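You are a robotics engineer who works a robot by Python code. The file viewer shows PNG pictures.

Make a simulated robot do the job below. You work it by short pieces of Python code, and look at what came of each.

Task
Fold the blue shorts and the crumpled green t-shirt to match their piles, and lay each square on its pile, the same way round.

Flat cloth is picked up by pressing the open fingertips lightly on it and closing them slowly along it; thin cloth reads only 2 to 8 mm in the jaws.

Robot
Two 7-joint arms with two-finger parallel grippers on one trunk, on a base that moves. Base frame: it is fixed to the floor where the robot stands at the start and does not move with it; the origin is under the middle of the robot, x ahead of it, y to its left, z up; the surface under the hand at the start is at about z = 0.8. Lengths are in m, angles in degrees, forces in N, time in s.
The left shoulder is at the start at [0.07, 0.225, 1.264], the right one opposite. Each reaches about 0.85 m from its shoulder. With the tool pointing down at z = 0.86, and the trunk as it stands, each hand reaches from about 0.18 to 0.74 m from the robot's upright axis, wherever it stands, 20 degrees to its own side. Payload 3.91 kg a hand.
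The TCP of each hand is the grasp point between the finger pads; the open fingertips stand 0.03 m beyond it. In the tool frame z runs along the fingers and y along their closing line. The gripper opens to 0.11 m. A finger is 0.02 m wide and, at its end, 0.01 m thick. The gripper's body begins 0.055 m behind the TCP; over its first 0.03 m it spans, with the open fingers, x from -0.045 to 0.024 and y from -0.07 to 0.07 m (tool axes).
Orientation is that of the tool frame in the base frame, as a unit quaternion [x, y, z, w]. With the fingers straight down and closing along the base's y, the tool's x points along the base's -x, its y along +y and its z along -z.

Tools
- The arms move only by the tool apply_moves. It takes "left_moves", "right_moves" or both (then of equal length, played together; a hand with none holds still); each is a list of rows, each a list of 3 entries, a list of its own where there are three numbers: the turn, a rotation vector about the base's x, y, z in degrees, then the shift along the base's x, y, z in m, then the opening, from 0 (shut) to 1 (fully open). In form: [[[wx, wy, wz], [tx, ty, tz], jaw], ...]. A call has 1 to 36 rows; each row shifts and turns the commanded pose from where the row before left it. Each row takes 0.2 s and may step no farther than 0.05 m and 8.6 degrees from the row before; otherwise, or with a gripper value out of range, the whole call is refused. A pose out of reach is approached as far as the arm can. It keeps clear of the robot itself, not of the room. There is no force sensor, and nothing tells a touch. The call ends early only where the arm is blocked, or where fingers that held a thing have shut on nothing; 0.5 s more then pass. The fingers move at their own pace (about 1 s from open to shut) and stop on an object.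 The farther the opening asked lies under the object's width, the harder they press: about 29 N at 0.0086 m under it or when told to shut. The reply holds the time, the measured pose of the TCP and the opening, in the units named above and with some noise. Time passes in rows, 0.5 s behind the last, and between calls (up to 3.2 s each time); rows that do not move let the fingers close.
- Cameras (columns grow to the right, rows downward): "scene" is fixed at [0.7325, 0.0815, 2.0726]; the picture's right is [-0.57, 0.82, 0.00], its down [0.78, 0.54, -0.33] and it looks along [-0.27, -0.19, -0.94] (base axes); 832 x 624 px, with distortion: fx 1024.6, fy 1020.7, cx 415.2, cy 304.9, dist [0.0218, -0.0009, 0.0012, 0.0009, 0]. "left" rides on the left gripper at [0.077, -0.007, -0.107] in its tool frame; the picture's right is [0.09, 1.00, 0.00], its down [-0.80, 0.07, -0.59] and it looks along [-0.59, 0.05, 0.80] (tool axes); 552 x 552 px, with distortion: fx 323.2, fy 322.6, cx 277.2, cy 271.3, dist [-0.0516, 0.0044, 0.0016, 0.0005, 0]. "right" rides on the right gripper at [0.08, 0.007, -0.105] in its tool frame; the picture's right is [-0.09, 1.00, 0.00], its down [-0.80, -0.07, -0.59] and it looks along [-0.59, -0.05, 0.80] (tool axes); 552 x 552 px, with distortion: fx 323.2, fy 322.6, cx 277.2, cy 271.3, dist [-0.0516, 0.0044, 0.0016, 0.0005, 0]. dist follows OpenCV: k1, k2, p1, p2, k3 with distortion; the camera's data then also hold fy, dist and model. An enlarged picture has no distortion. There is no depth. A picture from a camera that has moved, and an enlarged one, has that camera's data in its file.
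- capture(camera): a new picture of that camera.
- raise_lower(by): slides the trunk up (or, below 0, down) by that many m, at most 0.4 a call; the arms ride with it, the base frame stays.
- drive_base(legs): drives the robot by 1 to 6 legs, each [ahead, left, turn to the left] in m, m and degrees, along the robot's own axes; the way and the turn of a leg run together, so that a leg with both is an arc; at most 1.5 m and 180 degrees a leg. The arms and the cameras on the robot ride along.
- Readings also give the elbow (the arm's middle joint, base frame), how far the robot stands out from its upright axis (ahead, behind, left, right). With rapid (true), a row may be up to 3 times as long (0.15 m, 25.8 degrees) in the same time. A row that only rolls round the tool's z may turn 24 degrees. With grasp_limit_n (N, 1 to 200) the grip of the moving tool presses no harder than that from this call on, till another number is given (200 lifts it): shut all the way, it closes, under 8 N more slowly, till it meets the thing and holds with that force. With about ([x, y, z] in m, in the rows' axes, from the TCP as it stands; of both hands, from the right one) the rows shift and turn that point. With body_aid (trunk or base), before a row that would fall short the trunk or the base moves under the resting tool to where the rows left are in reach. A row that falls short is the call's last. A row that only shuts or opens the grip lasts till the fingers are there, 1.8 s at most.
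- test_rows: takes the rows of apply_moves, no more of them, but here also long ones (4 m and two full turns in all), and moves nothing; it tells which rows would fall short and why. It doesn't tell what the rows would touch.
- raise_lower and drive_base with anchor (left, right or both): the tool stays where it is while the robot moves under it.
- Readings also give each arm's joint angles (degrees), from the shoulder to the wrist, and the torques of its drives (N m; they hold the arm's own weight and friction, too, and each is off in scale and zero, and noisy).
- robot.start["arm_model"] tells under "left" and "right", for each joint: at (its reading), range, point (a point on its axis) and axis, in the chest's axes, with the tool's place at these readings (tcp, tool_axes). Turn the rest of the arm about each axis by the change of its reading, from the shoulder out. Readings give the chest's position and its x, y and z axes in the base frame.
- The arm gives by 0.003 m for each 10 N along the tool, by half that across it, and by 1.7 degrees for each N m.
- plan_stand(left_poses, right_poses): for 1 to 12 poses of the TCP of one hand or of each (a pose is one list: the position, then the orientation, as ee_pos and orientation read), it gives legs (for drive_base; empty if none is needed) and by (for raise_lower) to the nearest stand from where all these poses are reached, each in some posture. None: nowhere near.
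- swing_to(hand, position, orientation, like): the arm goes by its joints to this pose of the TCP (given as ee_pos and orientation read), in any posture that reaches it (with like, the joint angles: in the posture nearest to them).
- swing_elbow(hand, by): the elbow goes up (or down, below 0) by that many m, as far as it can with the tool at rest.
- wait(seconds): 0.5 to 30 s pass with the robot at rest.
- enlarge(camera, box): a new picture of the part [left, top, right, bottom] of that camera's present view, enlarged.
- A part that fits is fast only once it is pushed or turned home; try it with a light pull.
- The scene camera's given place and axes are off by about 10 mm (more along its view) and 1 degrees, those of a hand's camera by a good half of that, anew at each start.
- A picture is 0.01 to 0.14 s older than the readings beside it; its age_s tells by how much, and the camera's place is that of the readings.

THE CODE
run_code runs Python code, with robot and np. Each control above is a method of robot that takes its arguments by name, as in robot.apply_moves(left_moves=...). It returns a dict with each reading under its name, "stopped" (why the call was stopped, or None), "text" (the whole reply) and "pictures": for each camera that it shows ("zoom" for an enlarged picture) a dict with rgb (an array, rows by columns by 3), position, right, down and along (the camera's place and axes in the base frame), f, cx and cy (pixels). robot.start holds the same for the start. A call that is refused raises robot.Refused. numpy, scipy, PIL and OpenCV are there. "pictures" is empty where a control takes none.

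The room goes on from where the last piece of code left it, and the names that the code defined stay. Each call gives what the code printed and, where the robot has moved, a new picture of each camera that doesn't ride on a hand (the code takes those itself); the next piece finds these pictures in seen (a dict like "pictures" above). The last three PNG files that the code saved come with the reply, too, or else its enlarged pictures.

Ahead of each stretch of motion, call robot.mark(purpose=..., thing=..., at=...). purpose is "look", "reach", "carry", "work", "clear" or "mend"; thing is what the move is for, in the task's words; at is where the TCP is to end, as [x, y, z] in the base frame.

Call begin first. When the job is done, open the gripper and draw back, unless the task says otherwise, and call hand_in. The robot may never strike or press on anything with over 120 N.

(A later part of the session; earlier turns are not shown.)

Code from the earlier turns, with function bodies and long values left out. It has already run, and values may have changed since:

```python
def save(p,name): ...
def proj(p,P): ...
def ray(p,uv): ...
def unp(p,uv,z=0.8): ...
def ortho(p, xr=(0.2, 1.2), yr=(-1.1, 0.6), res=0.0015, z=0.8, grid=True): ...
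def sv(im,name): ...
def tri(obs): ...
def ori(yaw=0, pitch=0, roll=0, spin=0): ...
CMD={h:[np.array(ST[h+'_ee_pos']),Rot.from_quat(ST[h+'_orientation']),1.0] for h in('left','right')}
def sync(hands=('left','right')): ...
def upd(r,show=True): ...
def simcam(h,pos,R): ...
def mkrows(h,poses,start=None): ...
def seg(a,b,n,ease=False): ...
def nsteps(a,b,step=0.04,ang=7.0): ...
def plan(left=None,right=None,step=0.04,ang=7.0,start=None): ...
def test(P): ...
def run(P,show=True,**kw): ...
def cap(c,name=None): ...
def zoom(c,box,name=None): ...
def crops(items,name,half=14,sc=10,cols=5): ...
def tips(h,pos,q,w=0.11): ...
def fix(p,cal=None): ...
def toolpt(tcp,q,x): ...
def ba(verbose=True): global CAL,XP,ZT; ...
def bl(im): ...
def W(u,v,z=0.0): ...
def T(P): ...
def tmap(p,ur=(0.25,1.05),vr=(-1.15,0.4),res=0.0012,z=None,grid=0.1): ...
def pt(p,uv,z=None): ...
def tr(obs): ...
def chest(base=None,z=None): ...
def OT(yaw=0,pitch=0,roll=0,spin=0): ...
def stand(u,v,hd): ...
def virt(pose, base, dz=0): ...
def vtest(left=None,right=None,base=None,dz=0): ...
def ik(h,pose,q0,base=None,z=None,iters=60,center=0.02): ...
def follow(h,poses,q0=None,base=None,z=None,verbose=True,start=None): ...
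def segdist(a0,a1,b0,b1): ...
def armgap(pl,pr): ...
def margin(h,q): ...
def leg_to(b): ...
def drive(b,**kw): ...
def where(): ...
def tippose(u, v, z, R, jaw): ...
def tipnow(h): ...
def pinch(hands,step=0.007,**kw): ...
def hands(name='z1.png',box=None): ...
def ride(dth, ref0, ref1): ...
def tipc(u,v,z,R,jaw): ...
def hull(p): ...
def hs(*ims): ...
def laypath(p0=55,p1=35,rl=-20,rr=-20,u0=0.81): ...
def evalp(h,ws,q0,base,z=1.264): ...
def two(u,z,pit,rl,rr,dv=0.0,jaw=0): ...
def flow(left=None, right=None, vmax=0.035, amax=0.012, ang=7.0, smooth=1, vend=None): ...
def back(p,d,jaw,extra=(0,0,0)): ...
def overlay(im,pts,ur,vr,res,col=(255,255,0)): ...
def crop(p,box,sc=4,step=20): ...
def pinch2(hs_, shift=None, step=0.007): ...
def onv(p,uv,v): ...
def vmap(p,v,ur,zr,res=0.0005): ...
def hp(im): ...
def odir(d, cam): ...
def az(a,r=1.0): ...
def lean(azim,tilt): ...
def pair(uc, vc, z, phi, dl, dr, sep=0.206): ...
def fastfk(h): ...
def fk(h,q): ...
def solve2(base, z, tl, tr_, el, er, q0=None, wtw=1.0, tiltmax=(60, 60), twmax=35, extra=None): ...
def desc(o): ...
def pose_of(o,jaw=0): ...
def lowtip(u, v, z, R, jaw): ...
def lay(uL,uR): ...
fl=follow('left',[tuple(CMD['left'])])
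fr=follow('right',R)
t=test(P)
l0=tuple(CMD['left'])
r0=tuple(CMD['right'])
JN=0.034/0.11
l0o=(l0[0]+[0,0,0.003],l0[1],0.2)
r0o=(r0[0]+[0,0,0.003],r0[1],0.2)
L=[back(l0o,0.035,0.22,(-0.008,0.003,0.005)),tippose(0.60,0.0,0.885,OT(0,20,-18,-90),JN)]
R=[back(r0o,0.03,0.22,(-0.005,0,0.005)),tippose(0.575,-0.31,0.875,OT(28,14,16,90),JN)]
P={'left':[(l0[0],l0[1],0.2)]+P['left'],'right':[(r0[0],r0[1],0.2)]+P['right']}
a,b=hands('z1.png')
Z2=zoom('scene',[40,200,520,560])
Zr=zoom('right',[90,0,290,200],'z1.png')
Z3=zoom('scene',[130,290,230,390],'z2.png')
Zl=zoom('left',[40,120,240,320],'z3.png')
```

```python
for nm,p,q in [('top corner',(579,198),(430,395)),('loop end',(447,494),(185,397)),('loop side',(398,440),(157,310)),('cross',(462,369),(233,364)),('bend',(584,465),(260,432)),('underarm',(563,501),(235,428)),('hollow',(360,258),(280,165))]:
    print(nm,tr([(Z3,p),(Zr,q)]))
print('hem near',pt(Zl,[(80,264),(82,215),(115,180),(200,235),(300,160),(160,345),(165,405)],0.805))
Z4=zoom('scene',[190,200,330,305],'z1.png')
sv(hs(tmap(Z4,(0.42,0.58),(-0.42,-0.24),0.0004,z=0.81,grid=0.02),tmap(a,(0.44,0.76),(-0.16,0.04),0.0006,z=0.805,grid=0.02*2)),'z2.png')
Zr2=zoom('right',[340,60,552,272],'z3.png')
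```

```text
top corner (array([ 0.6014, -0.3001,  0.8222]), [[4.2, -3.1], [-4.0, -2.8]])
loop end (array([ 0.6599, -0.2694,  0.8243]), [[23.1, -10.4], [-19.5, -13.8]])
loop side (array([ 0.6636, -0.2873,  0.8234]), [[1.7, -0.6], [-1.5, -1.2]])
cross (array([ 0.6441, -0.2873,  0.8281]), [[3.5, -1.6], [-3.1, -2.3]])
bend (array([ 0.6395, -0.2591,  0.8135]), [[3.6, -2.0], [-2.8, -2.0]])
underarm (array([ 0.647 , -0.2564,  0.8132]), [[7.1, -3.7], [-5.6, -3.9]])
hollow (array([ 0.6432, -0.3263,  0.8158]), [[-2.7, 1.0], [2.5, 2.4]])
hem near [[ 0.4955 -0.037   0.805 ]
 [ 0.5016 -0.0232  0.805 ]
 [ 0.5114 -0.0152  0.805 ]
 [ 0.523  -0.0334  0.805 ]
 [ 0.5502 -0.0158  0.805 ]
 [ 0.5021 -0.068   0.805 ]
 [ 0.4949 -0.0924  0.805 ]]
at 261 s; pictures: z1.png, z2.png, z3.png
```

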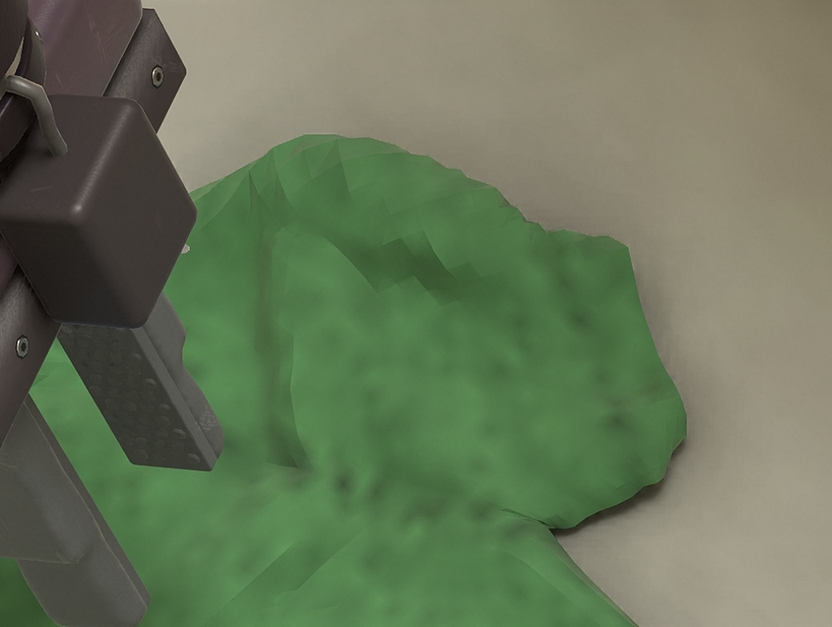

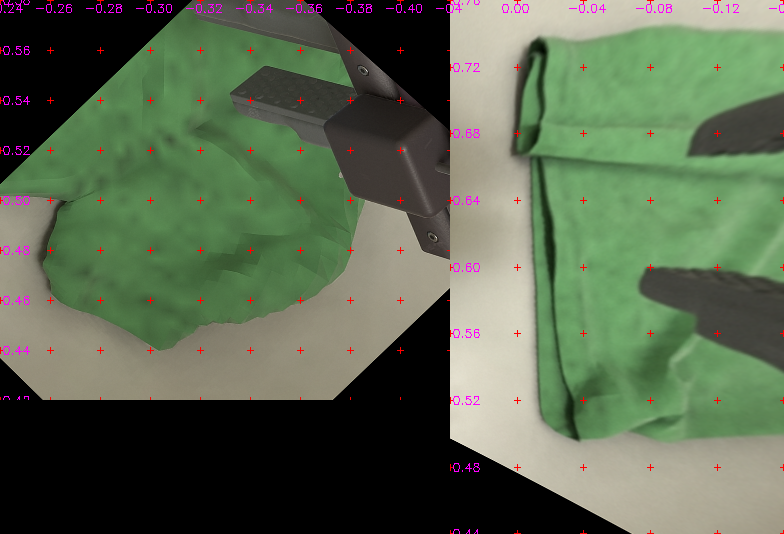

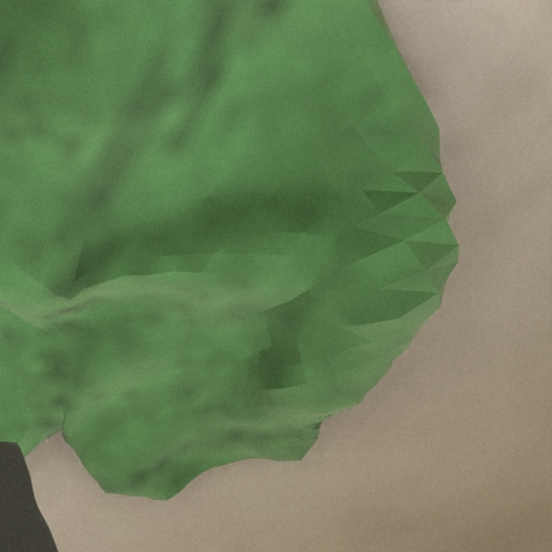

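```python
Rs=odir(lean(120,22),az(-60))
RLn=OT(0,0,-15,-90); JN=0.036/0.11
RRn=OT(20,0,15,90)
R=[tipc(0.660,-0.322,0.862,Rs,0),tipc(0.670,-0.314,0.821,Rs,0)]
R2=[tipc(0.648,-0.288,0.819,Rs,0),tipc(0.620,-0.262,0.817,Rs,0),tipc(0.603,-0.252,0.832,Rs,0.1),tipc(0.59,-0.30,0.872,Rs,JN),tippose(0.585,-0.352,0.875,RRn,JN)]
Lh=tippose(0.62,-0.022,0.875,RLn,JN)
fr=follow('right',R+R2); fl=follow('left',[Lh]); print([round(armgap(fl[0][1],y[1]),3) for y in fr])
l0=tuple(CMD['left'])
P=flow(left=seg(l0,Lh,2),right=R,vmax=0.03,amax=0.012,vend=0.01)
P['right']=[(p[0],p[1],max(0,0.3-0.1*(i+1))) for i,p in enumerate(P['right'])]
keep=list(CMD['right']); CMD['right']=list(R[-1]); P2=flow(right=R2,vmax=0.022,amax=0.01,vend=0.015); CMD['right']=keep
P={'left':P['left']+[Lh]*len(P2['right']),'right':P['right']+P2['right']}
t=test(P); print(len(P['left']))
B=stand(0.04,-0.30,0.0)
follow('left',[tippose(0.50,-0.03,0.801,RLn,JN),tipc(0.61,-0.03,0.82,OT(0,-25,-15,-90),0)],base=B); follow('right',[tippose(0.462,-0.355,0.801,RRn,JN),tipc(0.66,-0.355,0.83,OT(-15,-20,15,90),0)],base=B,q0=fr[-1][0])
```

```text
right [ 0.67 -0.33  0.89] err 0.000 0.0 worst 0.000 [  92.   18. -120.   76.  -49.   28.   34.] elb [ 0.52 -0.6   1.27] j5 [ 0.68 -0.4   1.14]
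   right [ 0.68 -0.32  0.85] err 0.000 0.0 worst 0.000 [  87.   14. -122.   67.  -47.   28.   31.] elb [ 0.53 -0.57  1.24] j5 [ 0.69 -0.39  1.1 ]
   right [ 0.65 -0.3   0.85] err 0.000 0.0 worst 0.000 [  86.   13. -119.   71.  -48.   24.   34.] elb [ 0.53 -0.57  1.24] j5 [ 0.68 -0.37  1.1 ]
   right [ 0.63 -0.27  0.84] err 0.000 0.0 worst 0.000 [  85.   12. -117.   76.  -48.   19.   38.] elb [ 0.53 -0.56  1.23] j5 [ 0.65 -0.35  1.09]
   right [ 0.61 -0.26  0.86] err 0.000 0.0 worst 0.000 [  86.   13. -115.   81.  -49.   17.   41.] elb [ 0.53 -0.57  1.24] j5 [ 0.64 -0.34  1.11]
   right [ 0.6  -0.31  0.9 ] err 0.000 0.0 worst 0.000 [  90.   24. -114.   93.  -52.   16.   41.] elb [ 0.51 -0.63  1.26] j5 [ 0.63 -0.39  1.15]
   right [ 0.58 -0.35  0.91] err 0.000 0.0 worst 0.000 [  92.   31. -113.  102.  -56.    7.   51.] elb [ 0.5  -0.66  1.27] j5 [ 0.6  -0.41  1.16]
   left [ 0.62 -0.02  0.91] err 0.000 0.0 worst 0.000 [  93.   61. -114.   99.  -60.   10.   38.] elb [0.39 0.18 1.27] j5 [0.61 0.04 1.16]
[np.float64(0.313), np.float64(0.311), np.float64(0.283), np.float64(0.256), np.float64(0.244), np.float64(0.288), np.float64(0.33)]
every row is in reach
19
Traceback (most recent call last):
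  File "code131", line 15, in <module>
    follow('left',[tippose(0.50,-0.03,0.801,RLn,JN),tipc(0.61,-0.03,0.82,OT(0,-25,-15,-90),0)],base=B); follow('right',[tippose(0.462,-0.355,0.801,RRn,JN),tipc(0.66,-0.355,0.83,OT(-15,-20,15,90),0)],base=B,q0=fr[-1][0])
    ~~~~~~^^^^^^^^^^^^^^^^^^^^^^^^^^^^^^^^^^^^^^^^^^^^^^^^^^^^^^^^^^^^^^^^^^^^^^^^^^^^^^^^^^^^^^^^^^^^
  File "code14", line 23, in follow
    c,A=chest(base,z); p,R,_,_=fk(h,q); cur=(c+A@p,Rot.from_matrix(A@R),1)
        ~~~~~^^^^^^^^
  File "code13", line 14, in chest
    return np.array([base[0],base[1],z])+Rz@[0.005,-0.003,0],Rz
           ~~~~~~~~~~~~~~~~~~~~~~~~~~~~~^~~~~~~~~~~~~~~~~~~~
TypeError: unsupported operand type(s) for +: 'NoneType' and 'float'
at 261 s; pictures: scene
```

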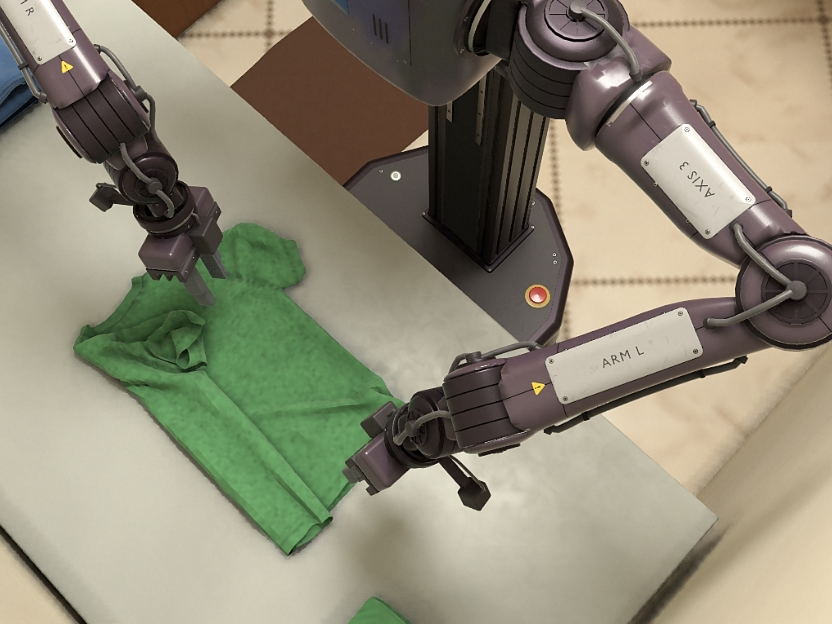

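```python
for bu in (0.06,0.09):
    B=stand(bu,-0.30,0.0); print(bu)
    follow('left',[tippose(0.50,-0.03,0.801,RLn,JN),tipc(0.61,-0.03,0.82,OT(0,-22,-15,-90),0)],base=B,z=1.265,q0=fl[-1][0])
    follow('right',[tippose(0.462,-0.355,0.801,RRn,JN),tipc(0.66,-0.355,0.83,OT(-15,-15,20,90),0)],base=B,z=1.265,q0=fr[-1][0])
```

```text
0.06
   left [ 0.5  -0.03  0.83] err 0.000 0.0 worst 0.000 [  84.   59. -116.   97.  -50.    6.   36.] elb [0.3  0.17 1.24] j5 [0.5  0.03 1.09]
   left [ 0.62 -0.02  0.85] err 0.005 1.3 worst 0.009 [  79.   11. -145.   22.  -68.   67.   21.] elb [ 0.42 -0.03  1.19] j5 [ 0.68 -0.03  1.07]
   right [ 0.46 -0.35  0.83] err 0.000 0.0 worst 0.000 [  83.   29. -117.   99.  -50.    0.   48.] elb [ 0.4  -0.65  1.23] j5 [ 0.49 -0.42  1.09]
   right [ 0.66 -0.37  0.86] err 0.000 0.0 worst 0.000 [  80.    4. -117.   31.  -59.   42.   54.] elb [ 0.42 -0.53  1.2 ] j5 [ 0.67 -0.43  1.1 ]
0.09
   left [ 0.5  -0.03  0.83] err 0.000 0.0 worst 0.000 [  83.   64. -117.  103.  -50.    2.   36.] elb [0.31 0.19 1.24] j5 [0.5  0.04 1.09]
   left [ 0.62 -0.02  0.85] err 0.000 0.0 worst 0.000 [  82.   20. -130.   36.  -74.   51.   19.] elb [0.44 0.01 1.21] j5 [ 0.7  -0.01  1.08]
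   right [ 0.46 -0.35  0.83] err 0.000 0.0 worst 0.000 [  83.   30. -117.  105.  -50.   -4.   50.] elb [ 0.42 -0.66  1.22] j5 [ 0.49 -0.42  1.09]
   right [ 0.66 -0.37  0.86] err 0.000 0.0 worst 0.000 [  80.   14. -110.   49.  -58.   31.   59.] elb [ 0.45 -0.58  1.21] j5 [ 0.68 -0.44  1.1 ]
at 261 s; pictures: none, as the robot has not moved
```

```python
R2=[tipc(0.648,-0.288,0.819,Rs,0),tipc(0.620,-0.262,0.817,Rs,0),tipc(0.600,-0.252,0.834,Rs,0.1),tipc(0.57,-0.295,0.872,Rs,JN),tippose(0.528,-0.352,0.875,RRn,JN)]
Lh=tippose(0.568,-0.018,0.87,RLn,JN)
P=flow(left=seg(l0,Lh,2),right=R,vmax=0.03,amax=0.012,vend=0.01)
P['right']=[(p[0],p[1],max(0,0.3-0.1*(i+1))) for i,p in enumerate(P['right'])]
keep=list(CMD['right']); CMD['right']=list(R[-1]); P2=flow(right=R2,vmax=0.022,amax=0.01,vend=0.015); CMD['right']=keep
P={'left':P['left']+[Lh]*len(P2['right']),'right':P['right']+P2['right']}
t=test(P)
if 'every row' in t['text']:
    robot.mark(purpose='work',thing='green t-shirt',at=R2[1][0].tolist())
    run(P)
    Z1=zoom('scene',[50,270,250,420],'z1.png')
    robot.mark(purpose='reach',thing='green t-shirt',at=W(0.462,-0.355,0.9).tolist())
    drive(stand(0.095,-0.301,0.1)); where()
    a,b=hands('z2.png')
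    Zl=zoom('left',[150,40,400,290]); Zr=zoom('right',[150,0,400,250]); sv(hs(Zl['rgb'],Zr['rgb']),'z3.png')
```

```text
every row is in reach
t 265.9 stopped None base [0.1079, -0.3236, -9.6] chest [0.1124, -0.3227, 1.2646]
  left [0.5585, -0.114, 0.9018] [0.756, 0.641, -0.099, 0.086] w 0.0355 q [96.6, 70.0, -118.7, 110.6, -58.4, 5.8, 38.9] elb [0.376, 0.14, 1.269]
  right [0.4615, -0.4347, 0.9058] [0.762, -0.634, -0.102, -0.083] w 0.0352 q [95.6, 32.8, -117.4, 115.1, -52.8, 1.8, 59.6] elb [0.374, -0.745, 1.281]
t 267.5 stopped None base [0.0444, -0.3148, -9.2] chest [0.0444, -0.3114, 1.2646]
  left [0.4912, -0.1028, 0.9023] [0.756, 0.641, -0.099, 0.086] w 0.0355 q [96.6, 69.9, -118.7, 110.6, -58.3, 5.9, 38.9] elb [0.31, 0.151, 1.269]
  right [0.3943, -0.4237, 0.9066] [0.762, -0.634, -0.102, -0.083] w 0.0352 q [95.6, 32.8, -117.3, 115.1, -52.8, 1.9, 59.6] elb [0.307, -0.734, 1.281]
stand [ 0.097 -0.303  0.   ] 0.5 out [0.46, 0.26, 0.58, 0.44]
left [ 0.5015 -0.0185  0.9023] cmd [ 0.5015 -0.0185  0.9023] w 0.0355 elb [0.28 0.2  1.27] tq [10.26, -1.69, 8.21, 0.24, 0.48, 0.3, -0.01]
right [ 0.4601 -0.3511  0.9066] cmd [ 0.4601 -0.3511  0.9066] w 0.0352 elb [ 0.43 -0.67  1.28] tq [12.68, -0.15, 7.65, 0.59, 0.41, 0.07, 0.08]
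at 267 s; pictures: scene, z1.png, z2.png, z3.png
```

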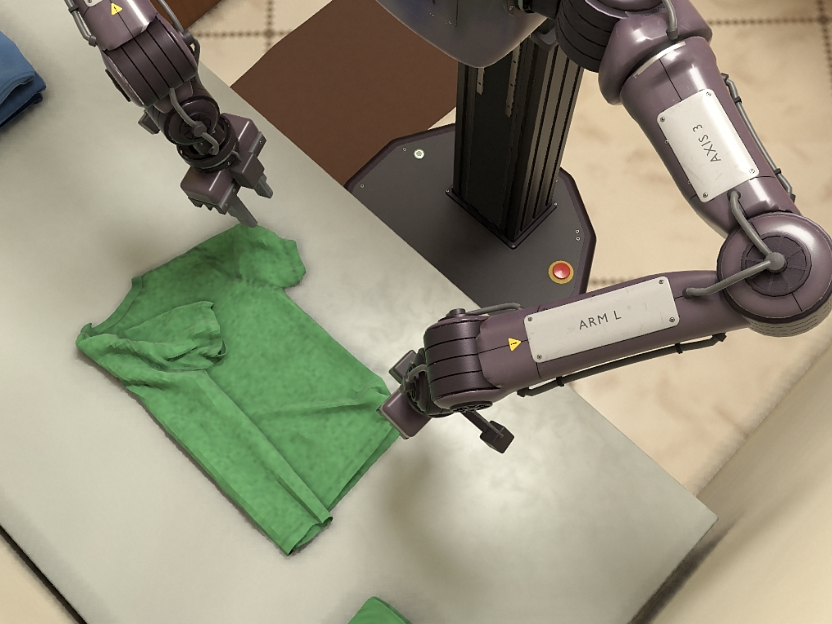

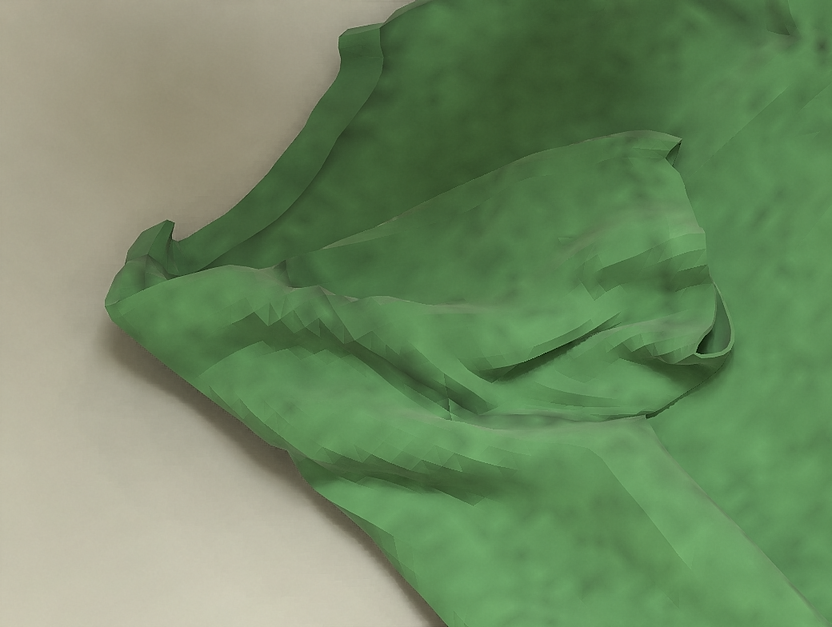

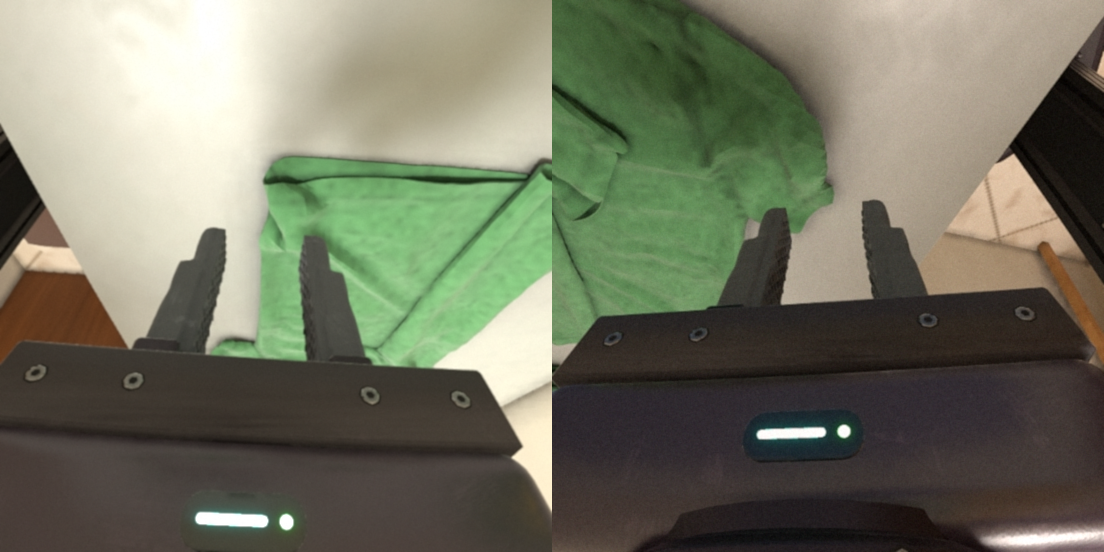

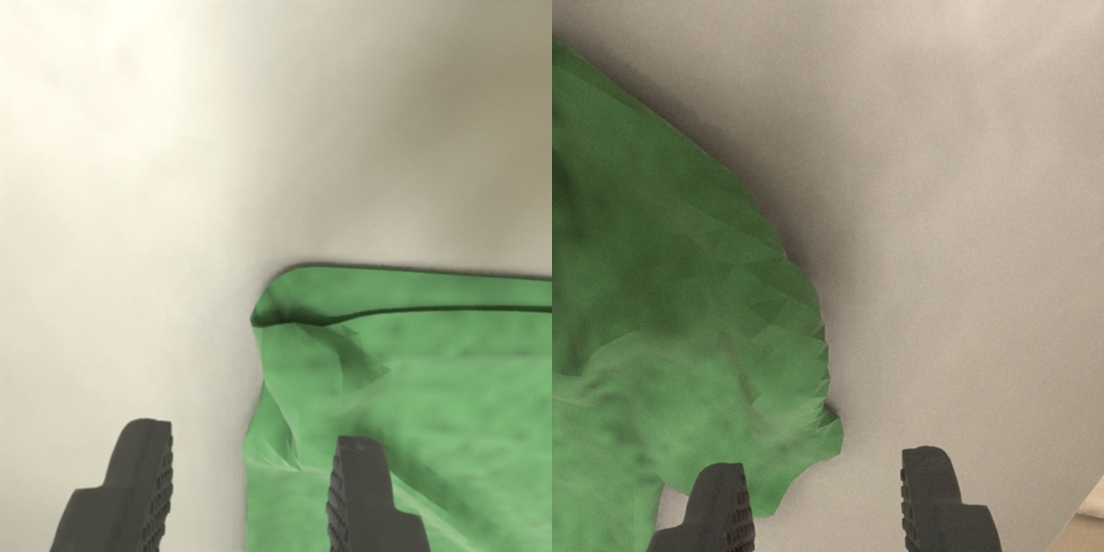

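```python
print('hem',pt(Zl,[(252,320),(265,280),(295,266),(258,326),(330,325),(400,311),(262,385),(246,440)],0.805))
print('hem hi',pt(Zl,[(252,320),(258,326),(330,325),(400,311)],0.812))
Zr3=zoom('right',[190,60,320,190]); Z4=zoom('scene',[205,205,325,295]); Zl3=zoom('left',[240,140,340,240])
sv(hs(Zr3['rgb'],Zl3['rgb']),'z1.png'); save(Z4,'z2.png')
Z2=zoom('scene',[40,200,520,560])
sv(tmap(Z2,(0.42,0.80),(-0.46,0.03),0.0005,z=0.808,grid=0.04),'z3.png')
print('corner',tr([(Z4,(630,243)),(Zr,(290,452))]))
```

```text
hem [[ 0.4984 -0.0344  0.805 ]
 [ 0.5014 -0.0204  0.805 ]
 [ 0.5095 -0.0151  0.805 ]
 [ 0.5004 -0.0364  0.805 ]
 [ 0.5222 -0.0337  0.805 ]
 [ 0.5422 -0.0265  0.805 ]
 [ 0.5032 -0.0596  0.805 ]
 [ 0.4992 -0.0859  0.805 ]]
hem hi [[ 0.4985 -0.0294  0.812 ]
 [ 0.5004 -0.0313  0.812 ]
 [ 0.5213 -0.0287  0.812 ]
 [ 0.5406 -0.0218  0.812 ]]
corner (array([ 0.4384, -0.3047,  0.81  ]), [[-0.9, 1.0], [0.7, 0.2]])
at 267 s; pictures: z1.png, z2.png, z3.png
```

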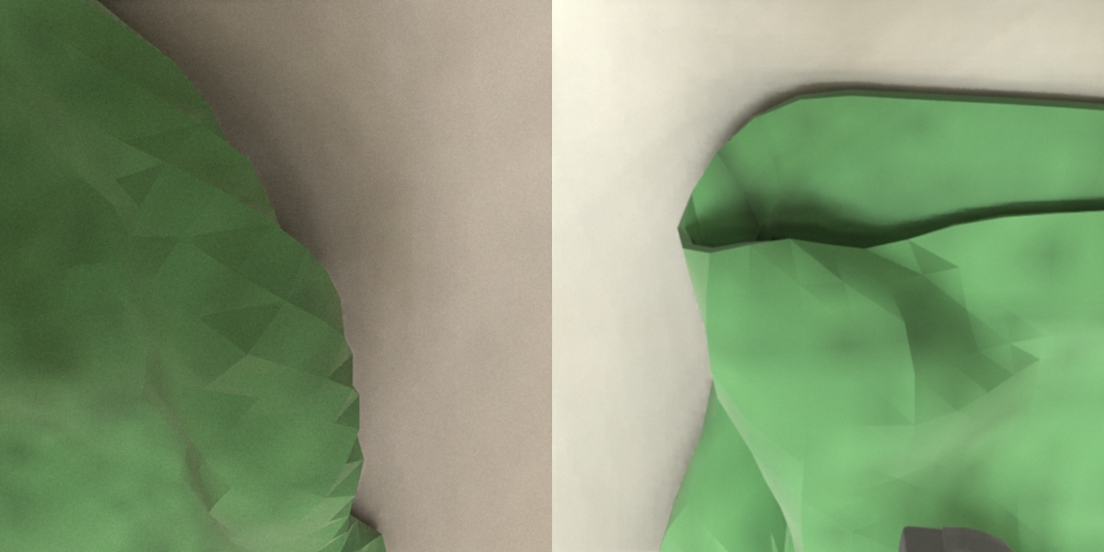

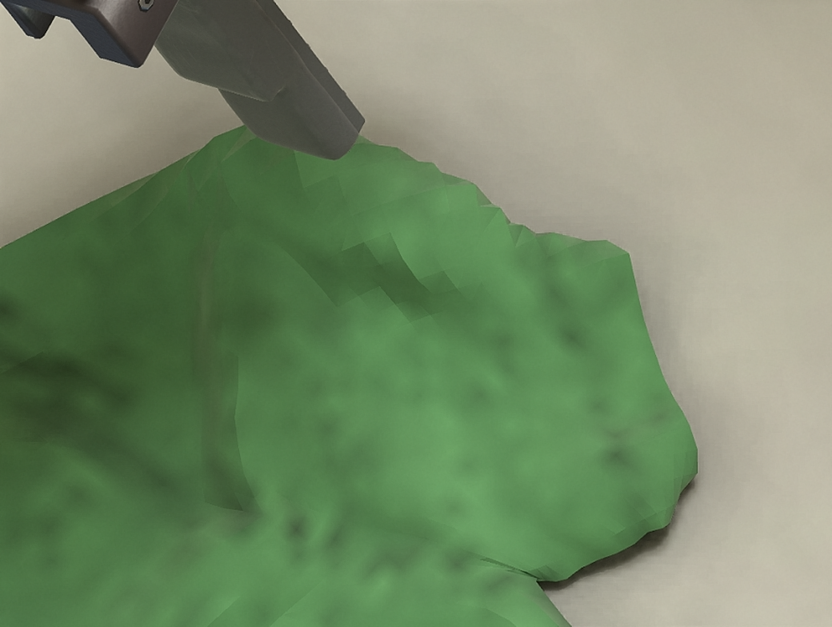

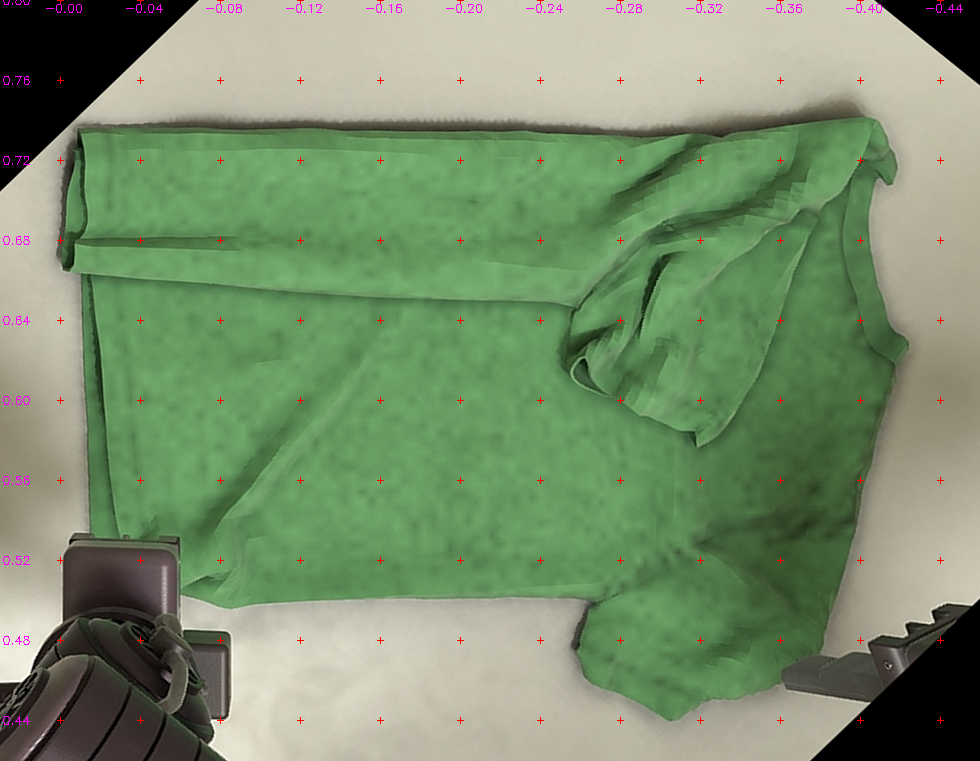

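```python
gl=tippose(0.500,-0.032,0.801,RLn,JN); gr=tippose(0.463,-0.353,0.8012,RRn,JN)
CMD['left'][2]=JN; CMD['right'][2]=JN
P=flow(left=[(gl[0]+[0,0,0.025],gl[1],JN),gl],right=[(gr[0]+[0,0,0.03],gr[1],JN),gr],vmax=0.025,amax=0.012,vend=0.007)
robot.mark(purpose='reach',thing='green t-shirt',at=gl[0].tolist())
run(P); print(tipnow('left'),tipnow('right'))
hands('z1.png',[150,100,400,350])
robot.mark(purpose='work',thing='green t-shirt',at=gl[0].tolist())
pinch2(['left','right'],shift={'left':(0.011,0,0),'right':(0.006,0.002,0)}); where()
hands('z2.png',[150,100,400,350])
```

```text
t 269.0 stopped None base [0.0446, -0.3148, -9.2] chest [0.0448, -0.3119, 1.2653]
  left [0.488, -0.1172, 0.8334] [0.757, 0.64, -0.098, 0.087] w 0.0355 q [86.1, 63.5, -120.2, 104.3, -47.9, 2.0, 37.7] elb [0.336, 0.131, 1.245]
  right [0.3972, -0.4253, 0.8344] [0.762, -0.634, -0.101, -0.085] w 0.035 q [87.0, 29.4, -121.8, 106.5, -46.0, -2.8, 53.1] elb [0.317, -0.72, 1.241]
[ 0.501  -0.0323  0.8021] [ 0.4636 -0.353   0.8031]
left [ 0.5117 -0.033   0.8335] cmd [ 0.511  -0.0329  0.8323] w 0.0036 elb [0.32 0.18 1.25] tq [10.08, 0.41, 6.37, -0.01, 0.37, 0.0, -0.05]
right [ 0.4703 -0.3498  0.8344] cmd [ 0.4687 -0.3501  0.8325] w 0.0055 elb [ 0.44 -0.65  1.24] tq [11.61, 0.24, 5.42, 1.37, -0.09, -0.1, 0.1]
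at 275 s; pictures: scene, z1.png, z2.png
```

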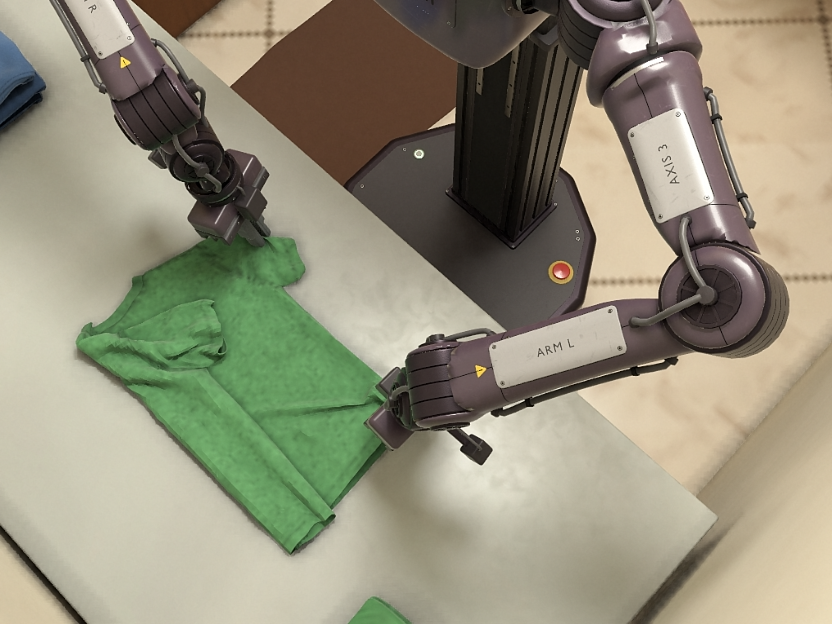

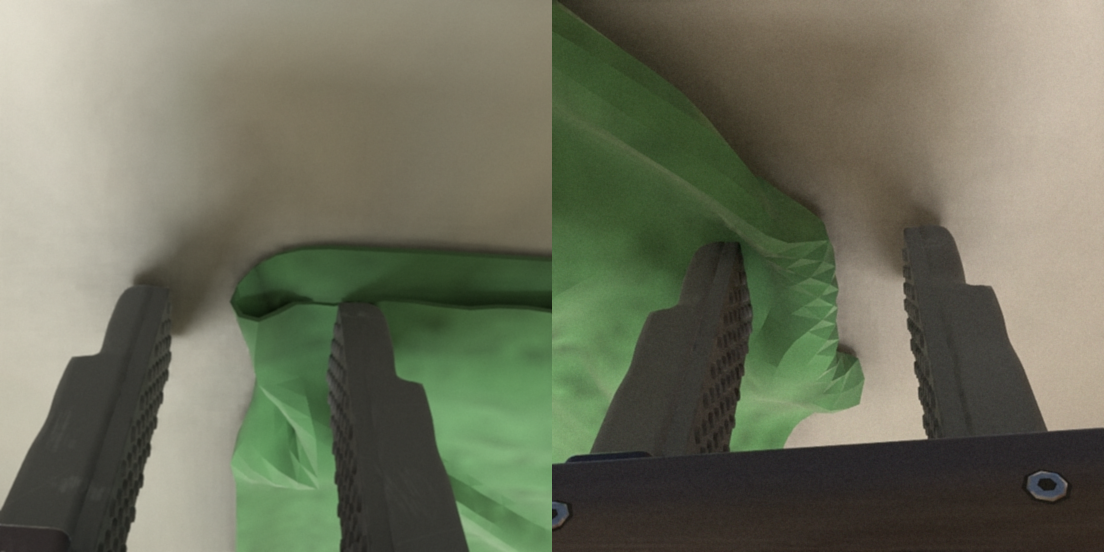

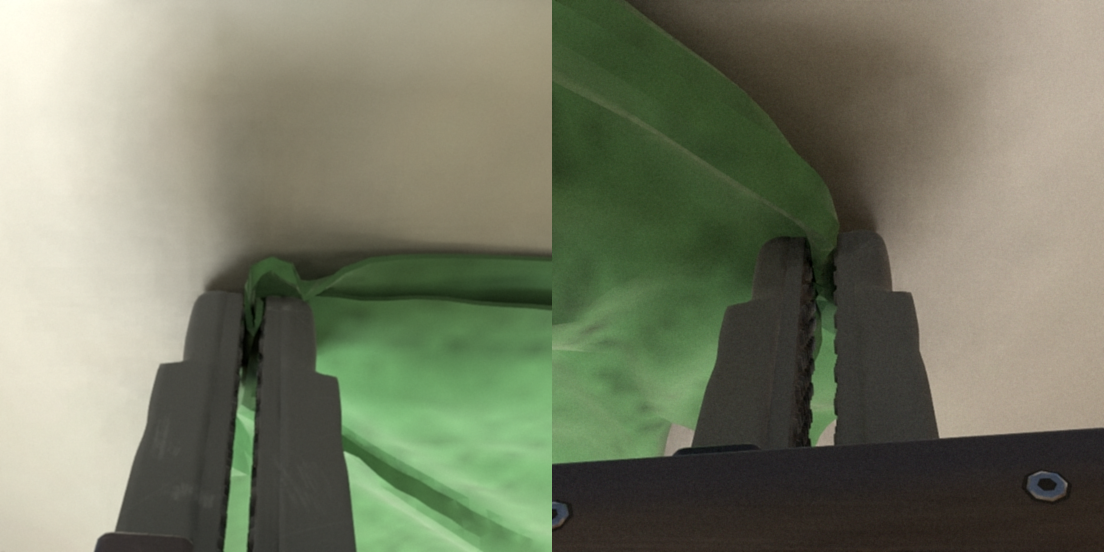

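```python
L=[tipc(0.516,-0.037,0.832,OT(0,0,-15,-90),0),tipc(0.555,-0.033,0.853,OT(0,-8,-15,-90),0),tipc(0.590,-0.031,0.838,OT(0,-16,-15,-90),0),tipc(0.601,-0.030,0.817,OT(0,-20,-15,-90),0)]
R=[tipc(0.488,-0.345,0.860,OT(14,0,16,90),0),tipc(0.558,-0.343,0.896,OT(2,-5,17,90),0),tipc(0.620,-0.341,0.870,OT(-9,-11,19,90),0),tipc(0.641,-0.339,0.832,OT(-15,-15,20,90),0)]
fl=follow('left',L); fr=follow('right',R); print([round(armgap(x[1],y[1]),3) for x,y in zip(fl,fr)])
print(hull(L[-1]).round(3)[hull(L[-1])[:,1]>0.06])
P=flow(left=L,right=R,vmax=0.024,amax=0.01,vend=0.007); t=test(P); print(len(P['left']))
if 'every row' in t['text']:
    robot.mark(purpose='work',thing='green t-shirt',at=R[-1][0].tolist())
    run(P); where()
    a,b=hands('z1.png')
    Z2=zoom('scene',[40,200,520,560])
    sv(tmap(Z2,(0.42,0.80),(-0.46,0.03),0.0005,z=0.808,grid=0.04),'z3.png')
```

```text
left [ 0.52 -0.03  0.86] err 0.000 0.0 worst 0.000 [  89.   63. -118.  103.  -53.    5.   38.] elb [0.31 0.19 1.25] j5 [0.51 0.03 1.12]
   left [ 0.56 -0.03  0.88] err 0.000 0.0 worst 0.000 [  91.   52. -116.   88.  -62.   18.   37.] elb [0.36 0.16 1.26] j5 [0.58 0.02 1.14]
   left [ 0.6  -0.02  0.87] err 0.000 0.0 worst 0.000 [  88.   37. -119.   64.  -68.   32.   30.] elb [0.41 0.1  1.25] j5 [0.65 0.01 1.12]
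   left [ 0.61 -0.02  0.84] err 0.000 0.0 worst 0.000 [  84.   27. -124.   48.  -70.   41.   24.] elb [0.43 0.05 1.22] j5 [ 0.68 -0.    1.09]
   right [ 0.49 -0.35  0.89] err 0.000 0.0 worst 0.000 [  92.   33. -117.  108.  -51.    2.   59.] elb [ 0.43 -0.67  1.27] j5 [ 0.5  -0.42  1.14]
   right [ 0.56 -0.35  0.92] err 0.000 0.0 worst 0.000 [  94.   30. -112.   94.  -56.   14.   65.] elb [ 0.43 -0.65  1.28] j5 [ 0.57 -0.42  1.18]
   right [ 0.62 -0.35  0.9 ] err 0.000 0.0 worst 0.000 [  88.   23. -111.   73.  -56.   23.   66.] elb [ 0.45 -0.62  1.25] j5 [ 0.63 -0.43  1.15]
   right [ 0.65 -0.35  0.86] err 0.000 0.0 worst 0.000 [  83.   17. -112.   60.  -54.   28.   66.] elb [ 0.45 -0.59  1.22] j5 [ 0.66 -0.43  1.1 ]
[np.float64(0.326), np.float64(0.329), np.float64(0.331), np.float64(0.331)]
[[0.609 0.061 0.92 ]
 [0.622 0.071 0.957]
 [0.661 0.061 0.901]
 [0.675 0.071 0.938]
 [0.605 0.1   0.911]
 [0.619 0.11  0.947]
 [0.658 0.1   0.892]
 [0.671 0.11  0.928]
 [0.58  0.062 0.964]
 [0.711 0.062 0.916]]
every row is in reach
14
t 278.8 stopped None base [0.0446, -0.3148, -9.2] chest [0.048, -0.3124, 1.2647]
  left [0.5987, -0.1254, 0.8435] [0.733, 0.646, -0.209, -0.048] w 0.0036 q [85.4, 29.2, -125.0, 52.6, -68.2, 40.5, 26.6] elb [0.433, -0.015, 1.232]
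  right [0.5782, -0.4554, 0.8586] [-0.507, 0.835, 0.2, 0.077] w 0.0025 q [83.8, 18.4, -113.2, 62.8, -52.1, 27.4, 68.6] elb [0.345, -0.669, 1.226]
left [ 0.6113 -0.0226  0.8435] cmd [ 0.6109 -0.0222  0.8442] w 0.0036 elb [0.43 0.06 1.23] tq [18.4, 1.02, 4.83, -2.5, -0.29, 0.38, 0.04]
right [ 0.6467 -0.3513  0.8586] cmd [ 0.6454 -0.3508  0.8592] w 0.0025 elb [ 0.45 -0.6   1.23] tq [18.14, 0.35, 7.3, -0.93, 0.36, 0.19, 0.13]
at 280 s; pictures: scene, z1.png, z3.png
```

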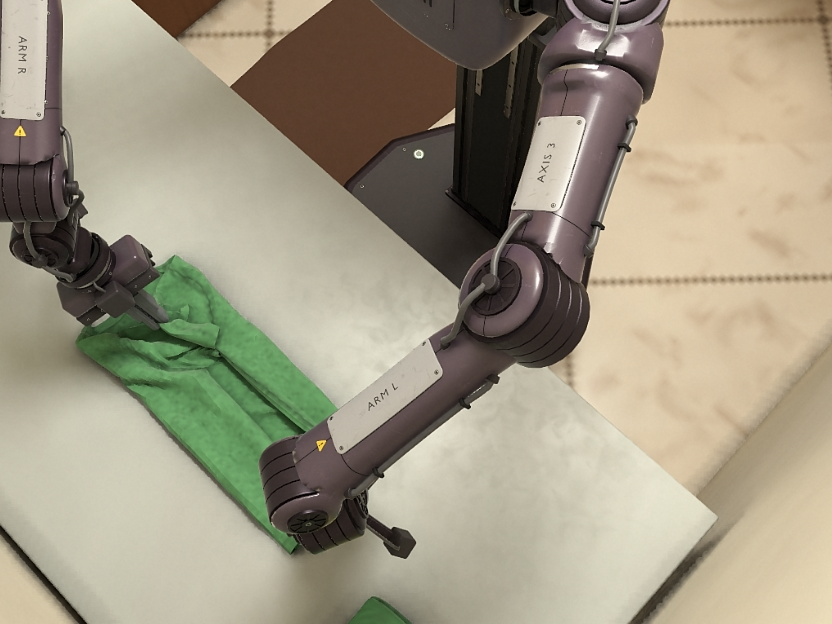

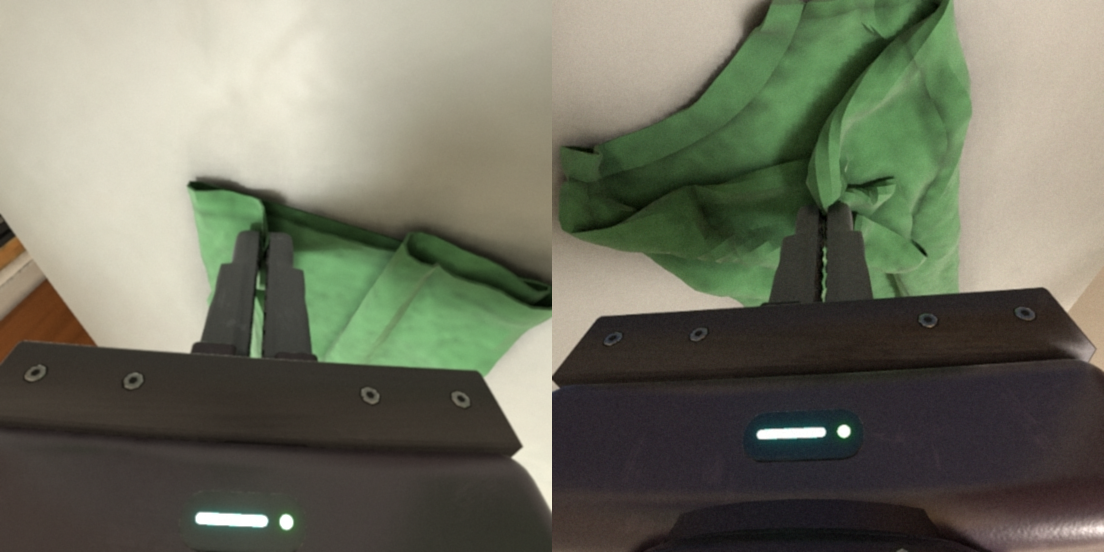

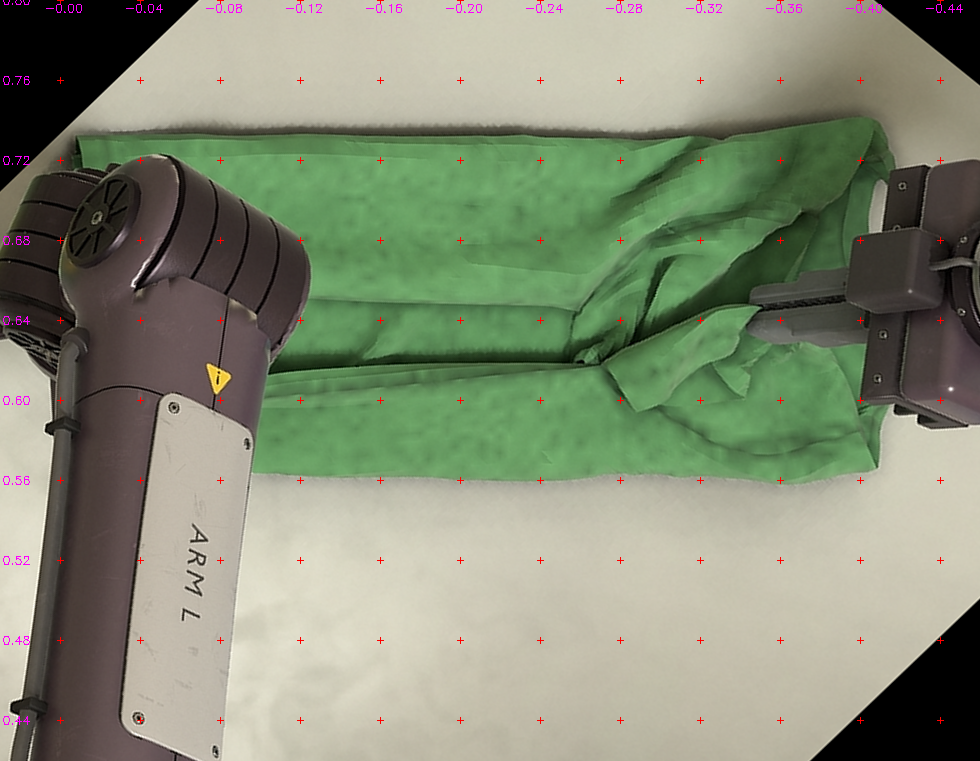

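```python
print(pt(a,[(190,183),(405,234),(550,283),(215,280)],0.808))
l1=tipc(0.597,-0.030,0.815,OT(0,-20,-15,-90),0); r1=tipc(0.641,-0.333,0.826,OT(-15,-15,20,90),0)
P=plan(left=[l1],right=[r1])
l1o=(l1[0]+[0,0,0.002],l1[1],0.2); r1o=(r1[0]+[0,0,0.002],r1[1],0.2)
L=[back(l1o,0.03,0.2,(0.008,0.0,0.004)),tipc(0.61,0.0,0.885,OT(0,-5,-15,-90),0.2)]
R=[back(r1o,0.025,0.2,(0.006,0,0.004)),tipc(0.635,-0.355,0.885,OT(-12,-3,22,90),0.2)]
kl,kr=list(CMD['left']),list(CMD['right']); CMD['left']=list(l1o); CMD['right']=list(r1o)
P2=flow(left=L,right=R,vmax=0.03,amax=0.012,vend=0.02); CMD['left'],CMD['right']=kl,kr
P={'left':P['left']+[(l1[0],l1[1],0.2)]+P2['left'],'right':P['right']+[(r1[0],r1[1],0.2)]+P2['right']}
robot.mark(purpose='clear',thing='green t-shirt',at=L[-1][0].tolist())
run(P); where()
a,b=hands('z1.png')
Z1=zoom('scene',[70,250,270,400],'z2.png')
Z2=zoom('scene',[40,200,520,560])
sv(tmap(Z2,(0.50,0.80),(-0.46,0.03),0.0005,z=0.81,grid=0.04),'z3.png')
```

```text
[[ 5.575e-01 -1.050e-02  8.080e-01]
 [ 6.591e-01 -6.000e-04  8.080e-01]
 [ 7.176e-01 -1.000e-03  8.080e-01]
 [ 5.661e-01 -8.400e-02  8.080e-01]]
t 283.4 stopped None base [0.0446, -0.3148, -9.2] chest [0.0474, -0.3123, 1.2647]
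  left [0.6048, -0.0959, 0.9134] [0.754, 0.643, -0.128, 0.049] w 0.0217 q [96.7, 49.9, -119.1, 78.8, -63.9, 24.0, 30.7] elb [0.386, 0.08, 1.279]
  right [0.5638, -0.4679, 0.9129] [-0.547, 0.815, 0.126, 0.143] w 0.0224 q [90.0, 30.9, -109.9, 84.8, -50.7, 12.4, 69.6] elb [0.315, -0.725, 1.258]
left [0.6123 0.0075 0.9134] cmd [0.6125 0.0078 0.9139] w 0.0217 elb [0.37 0.14 1.28] tq [15.43, -1.53, 8.01, -1.84, 0.1, 0.36, -0.02]
right [ 0.6347 -0.3661  0.9129] cmd [ 0.6341 -0.3663  0.9128] w 0.0224 elb [ 0.43 -0.66  1.26] tq [16.66, 0.33, 8.5, -0.24, 0.47, 0.02, 0.1]
at 283 s; pictures: scene, z1.png, z2.png, z3.png
```

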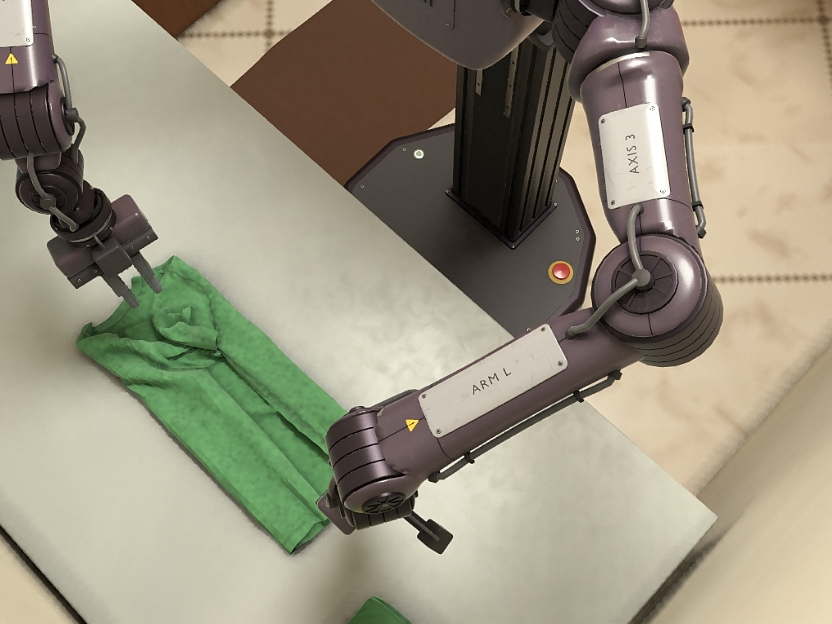

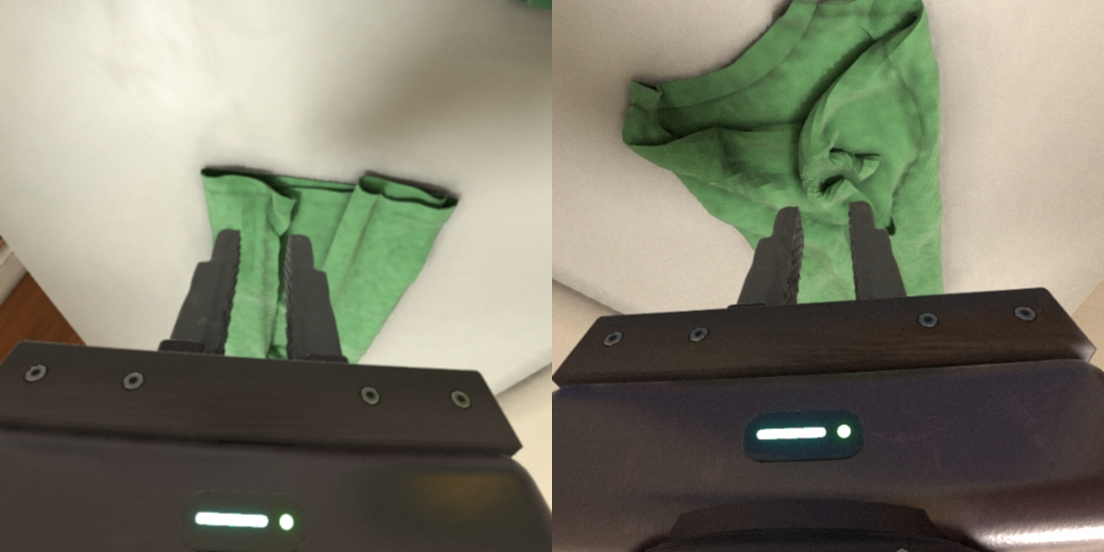

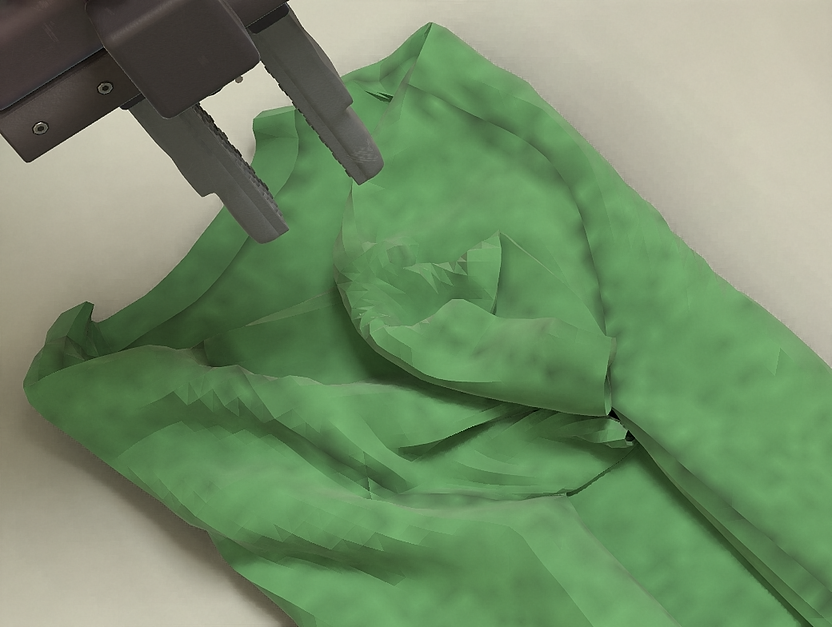

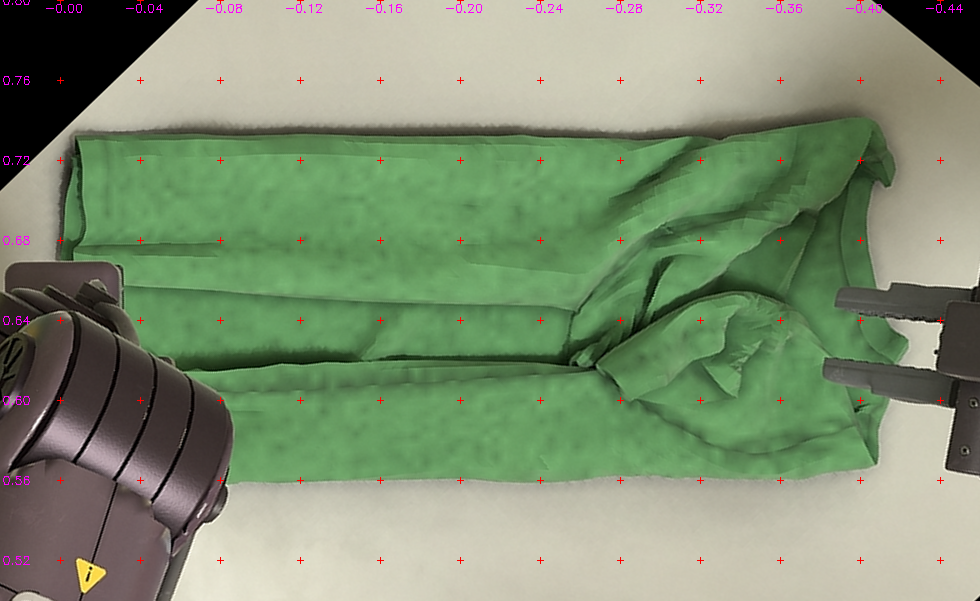

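```python
Zr=zoom('right',[220,100,370,250],'z1.png')
Z3=zoom('scene',[140,285,230,365],'z2.png')
```

```text
at 283 s; pictures: z1.png, z2.png
```

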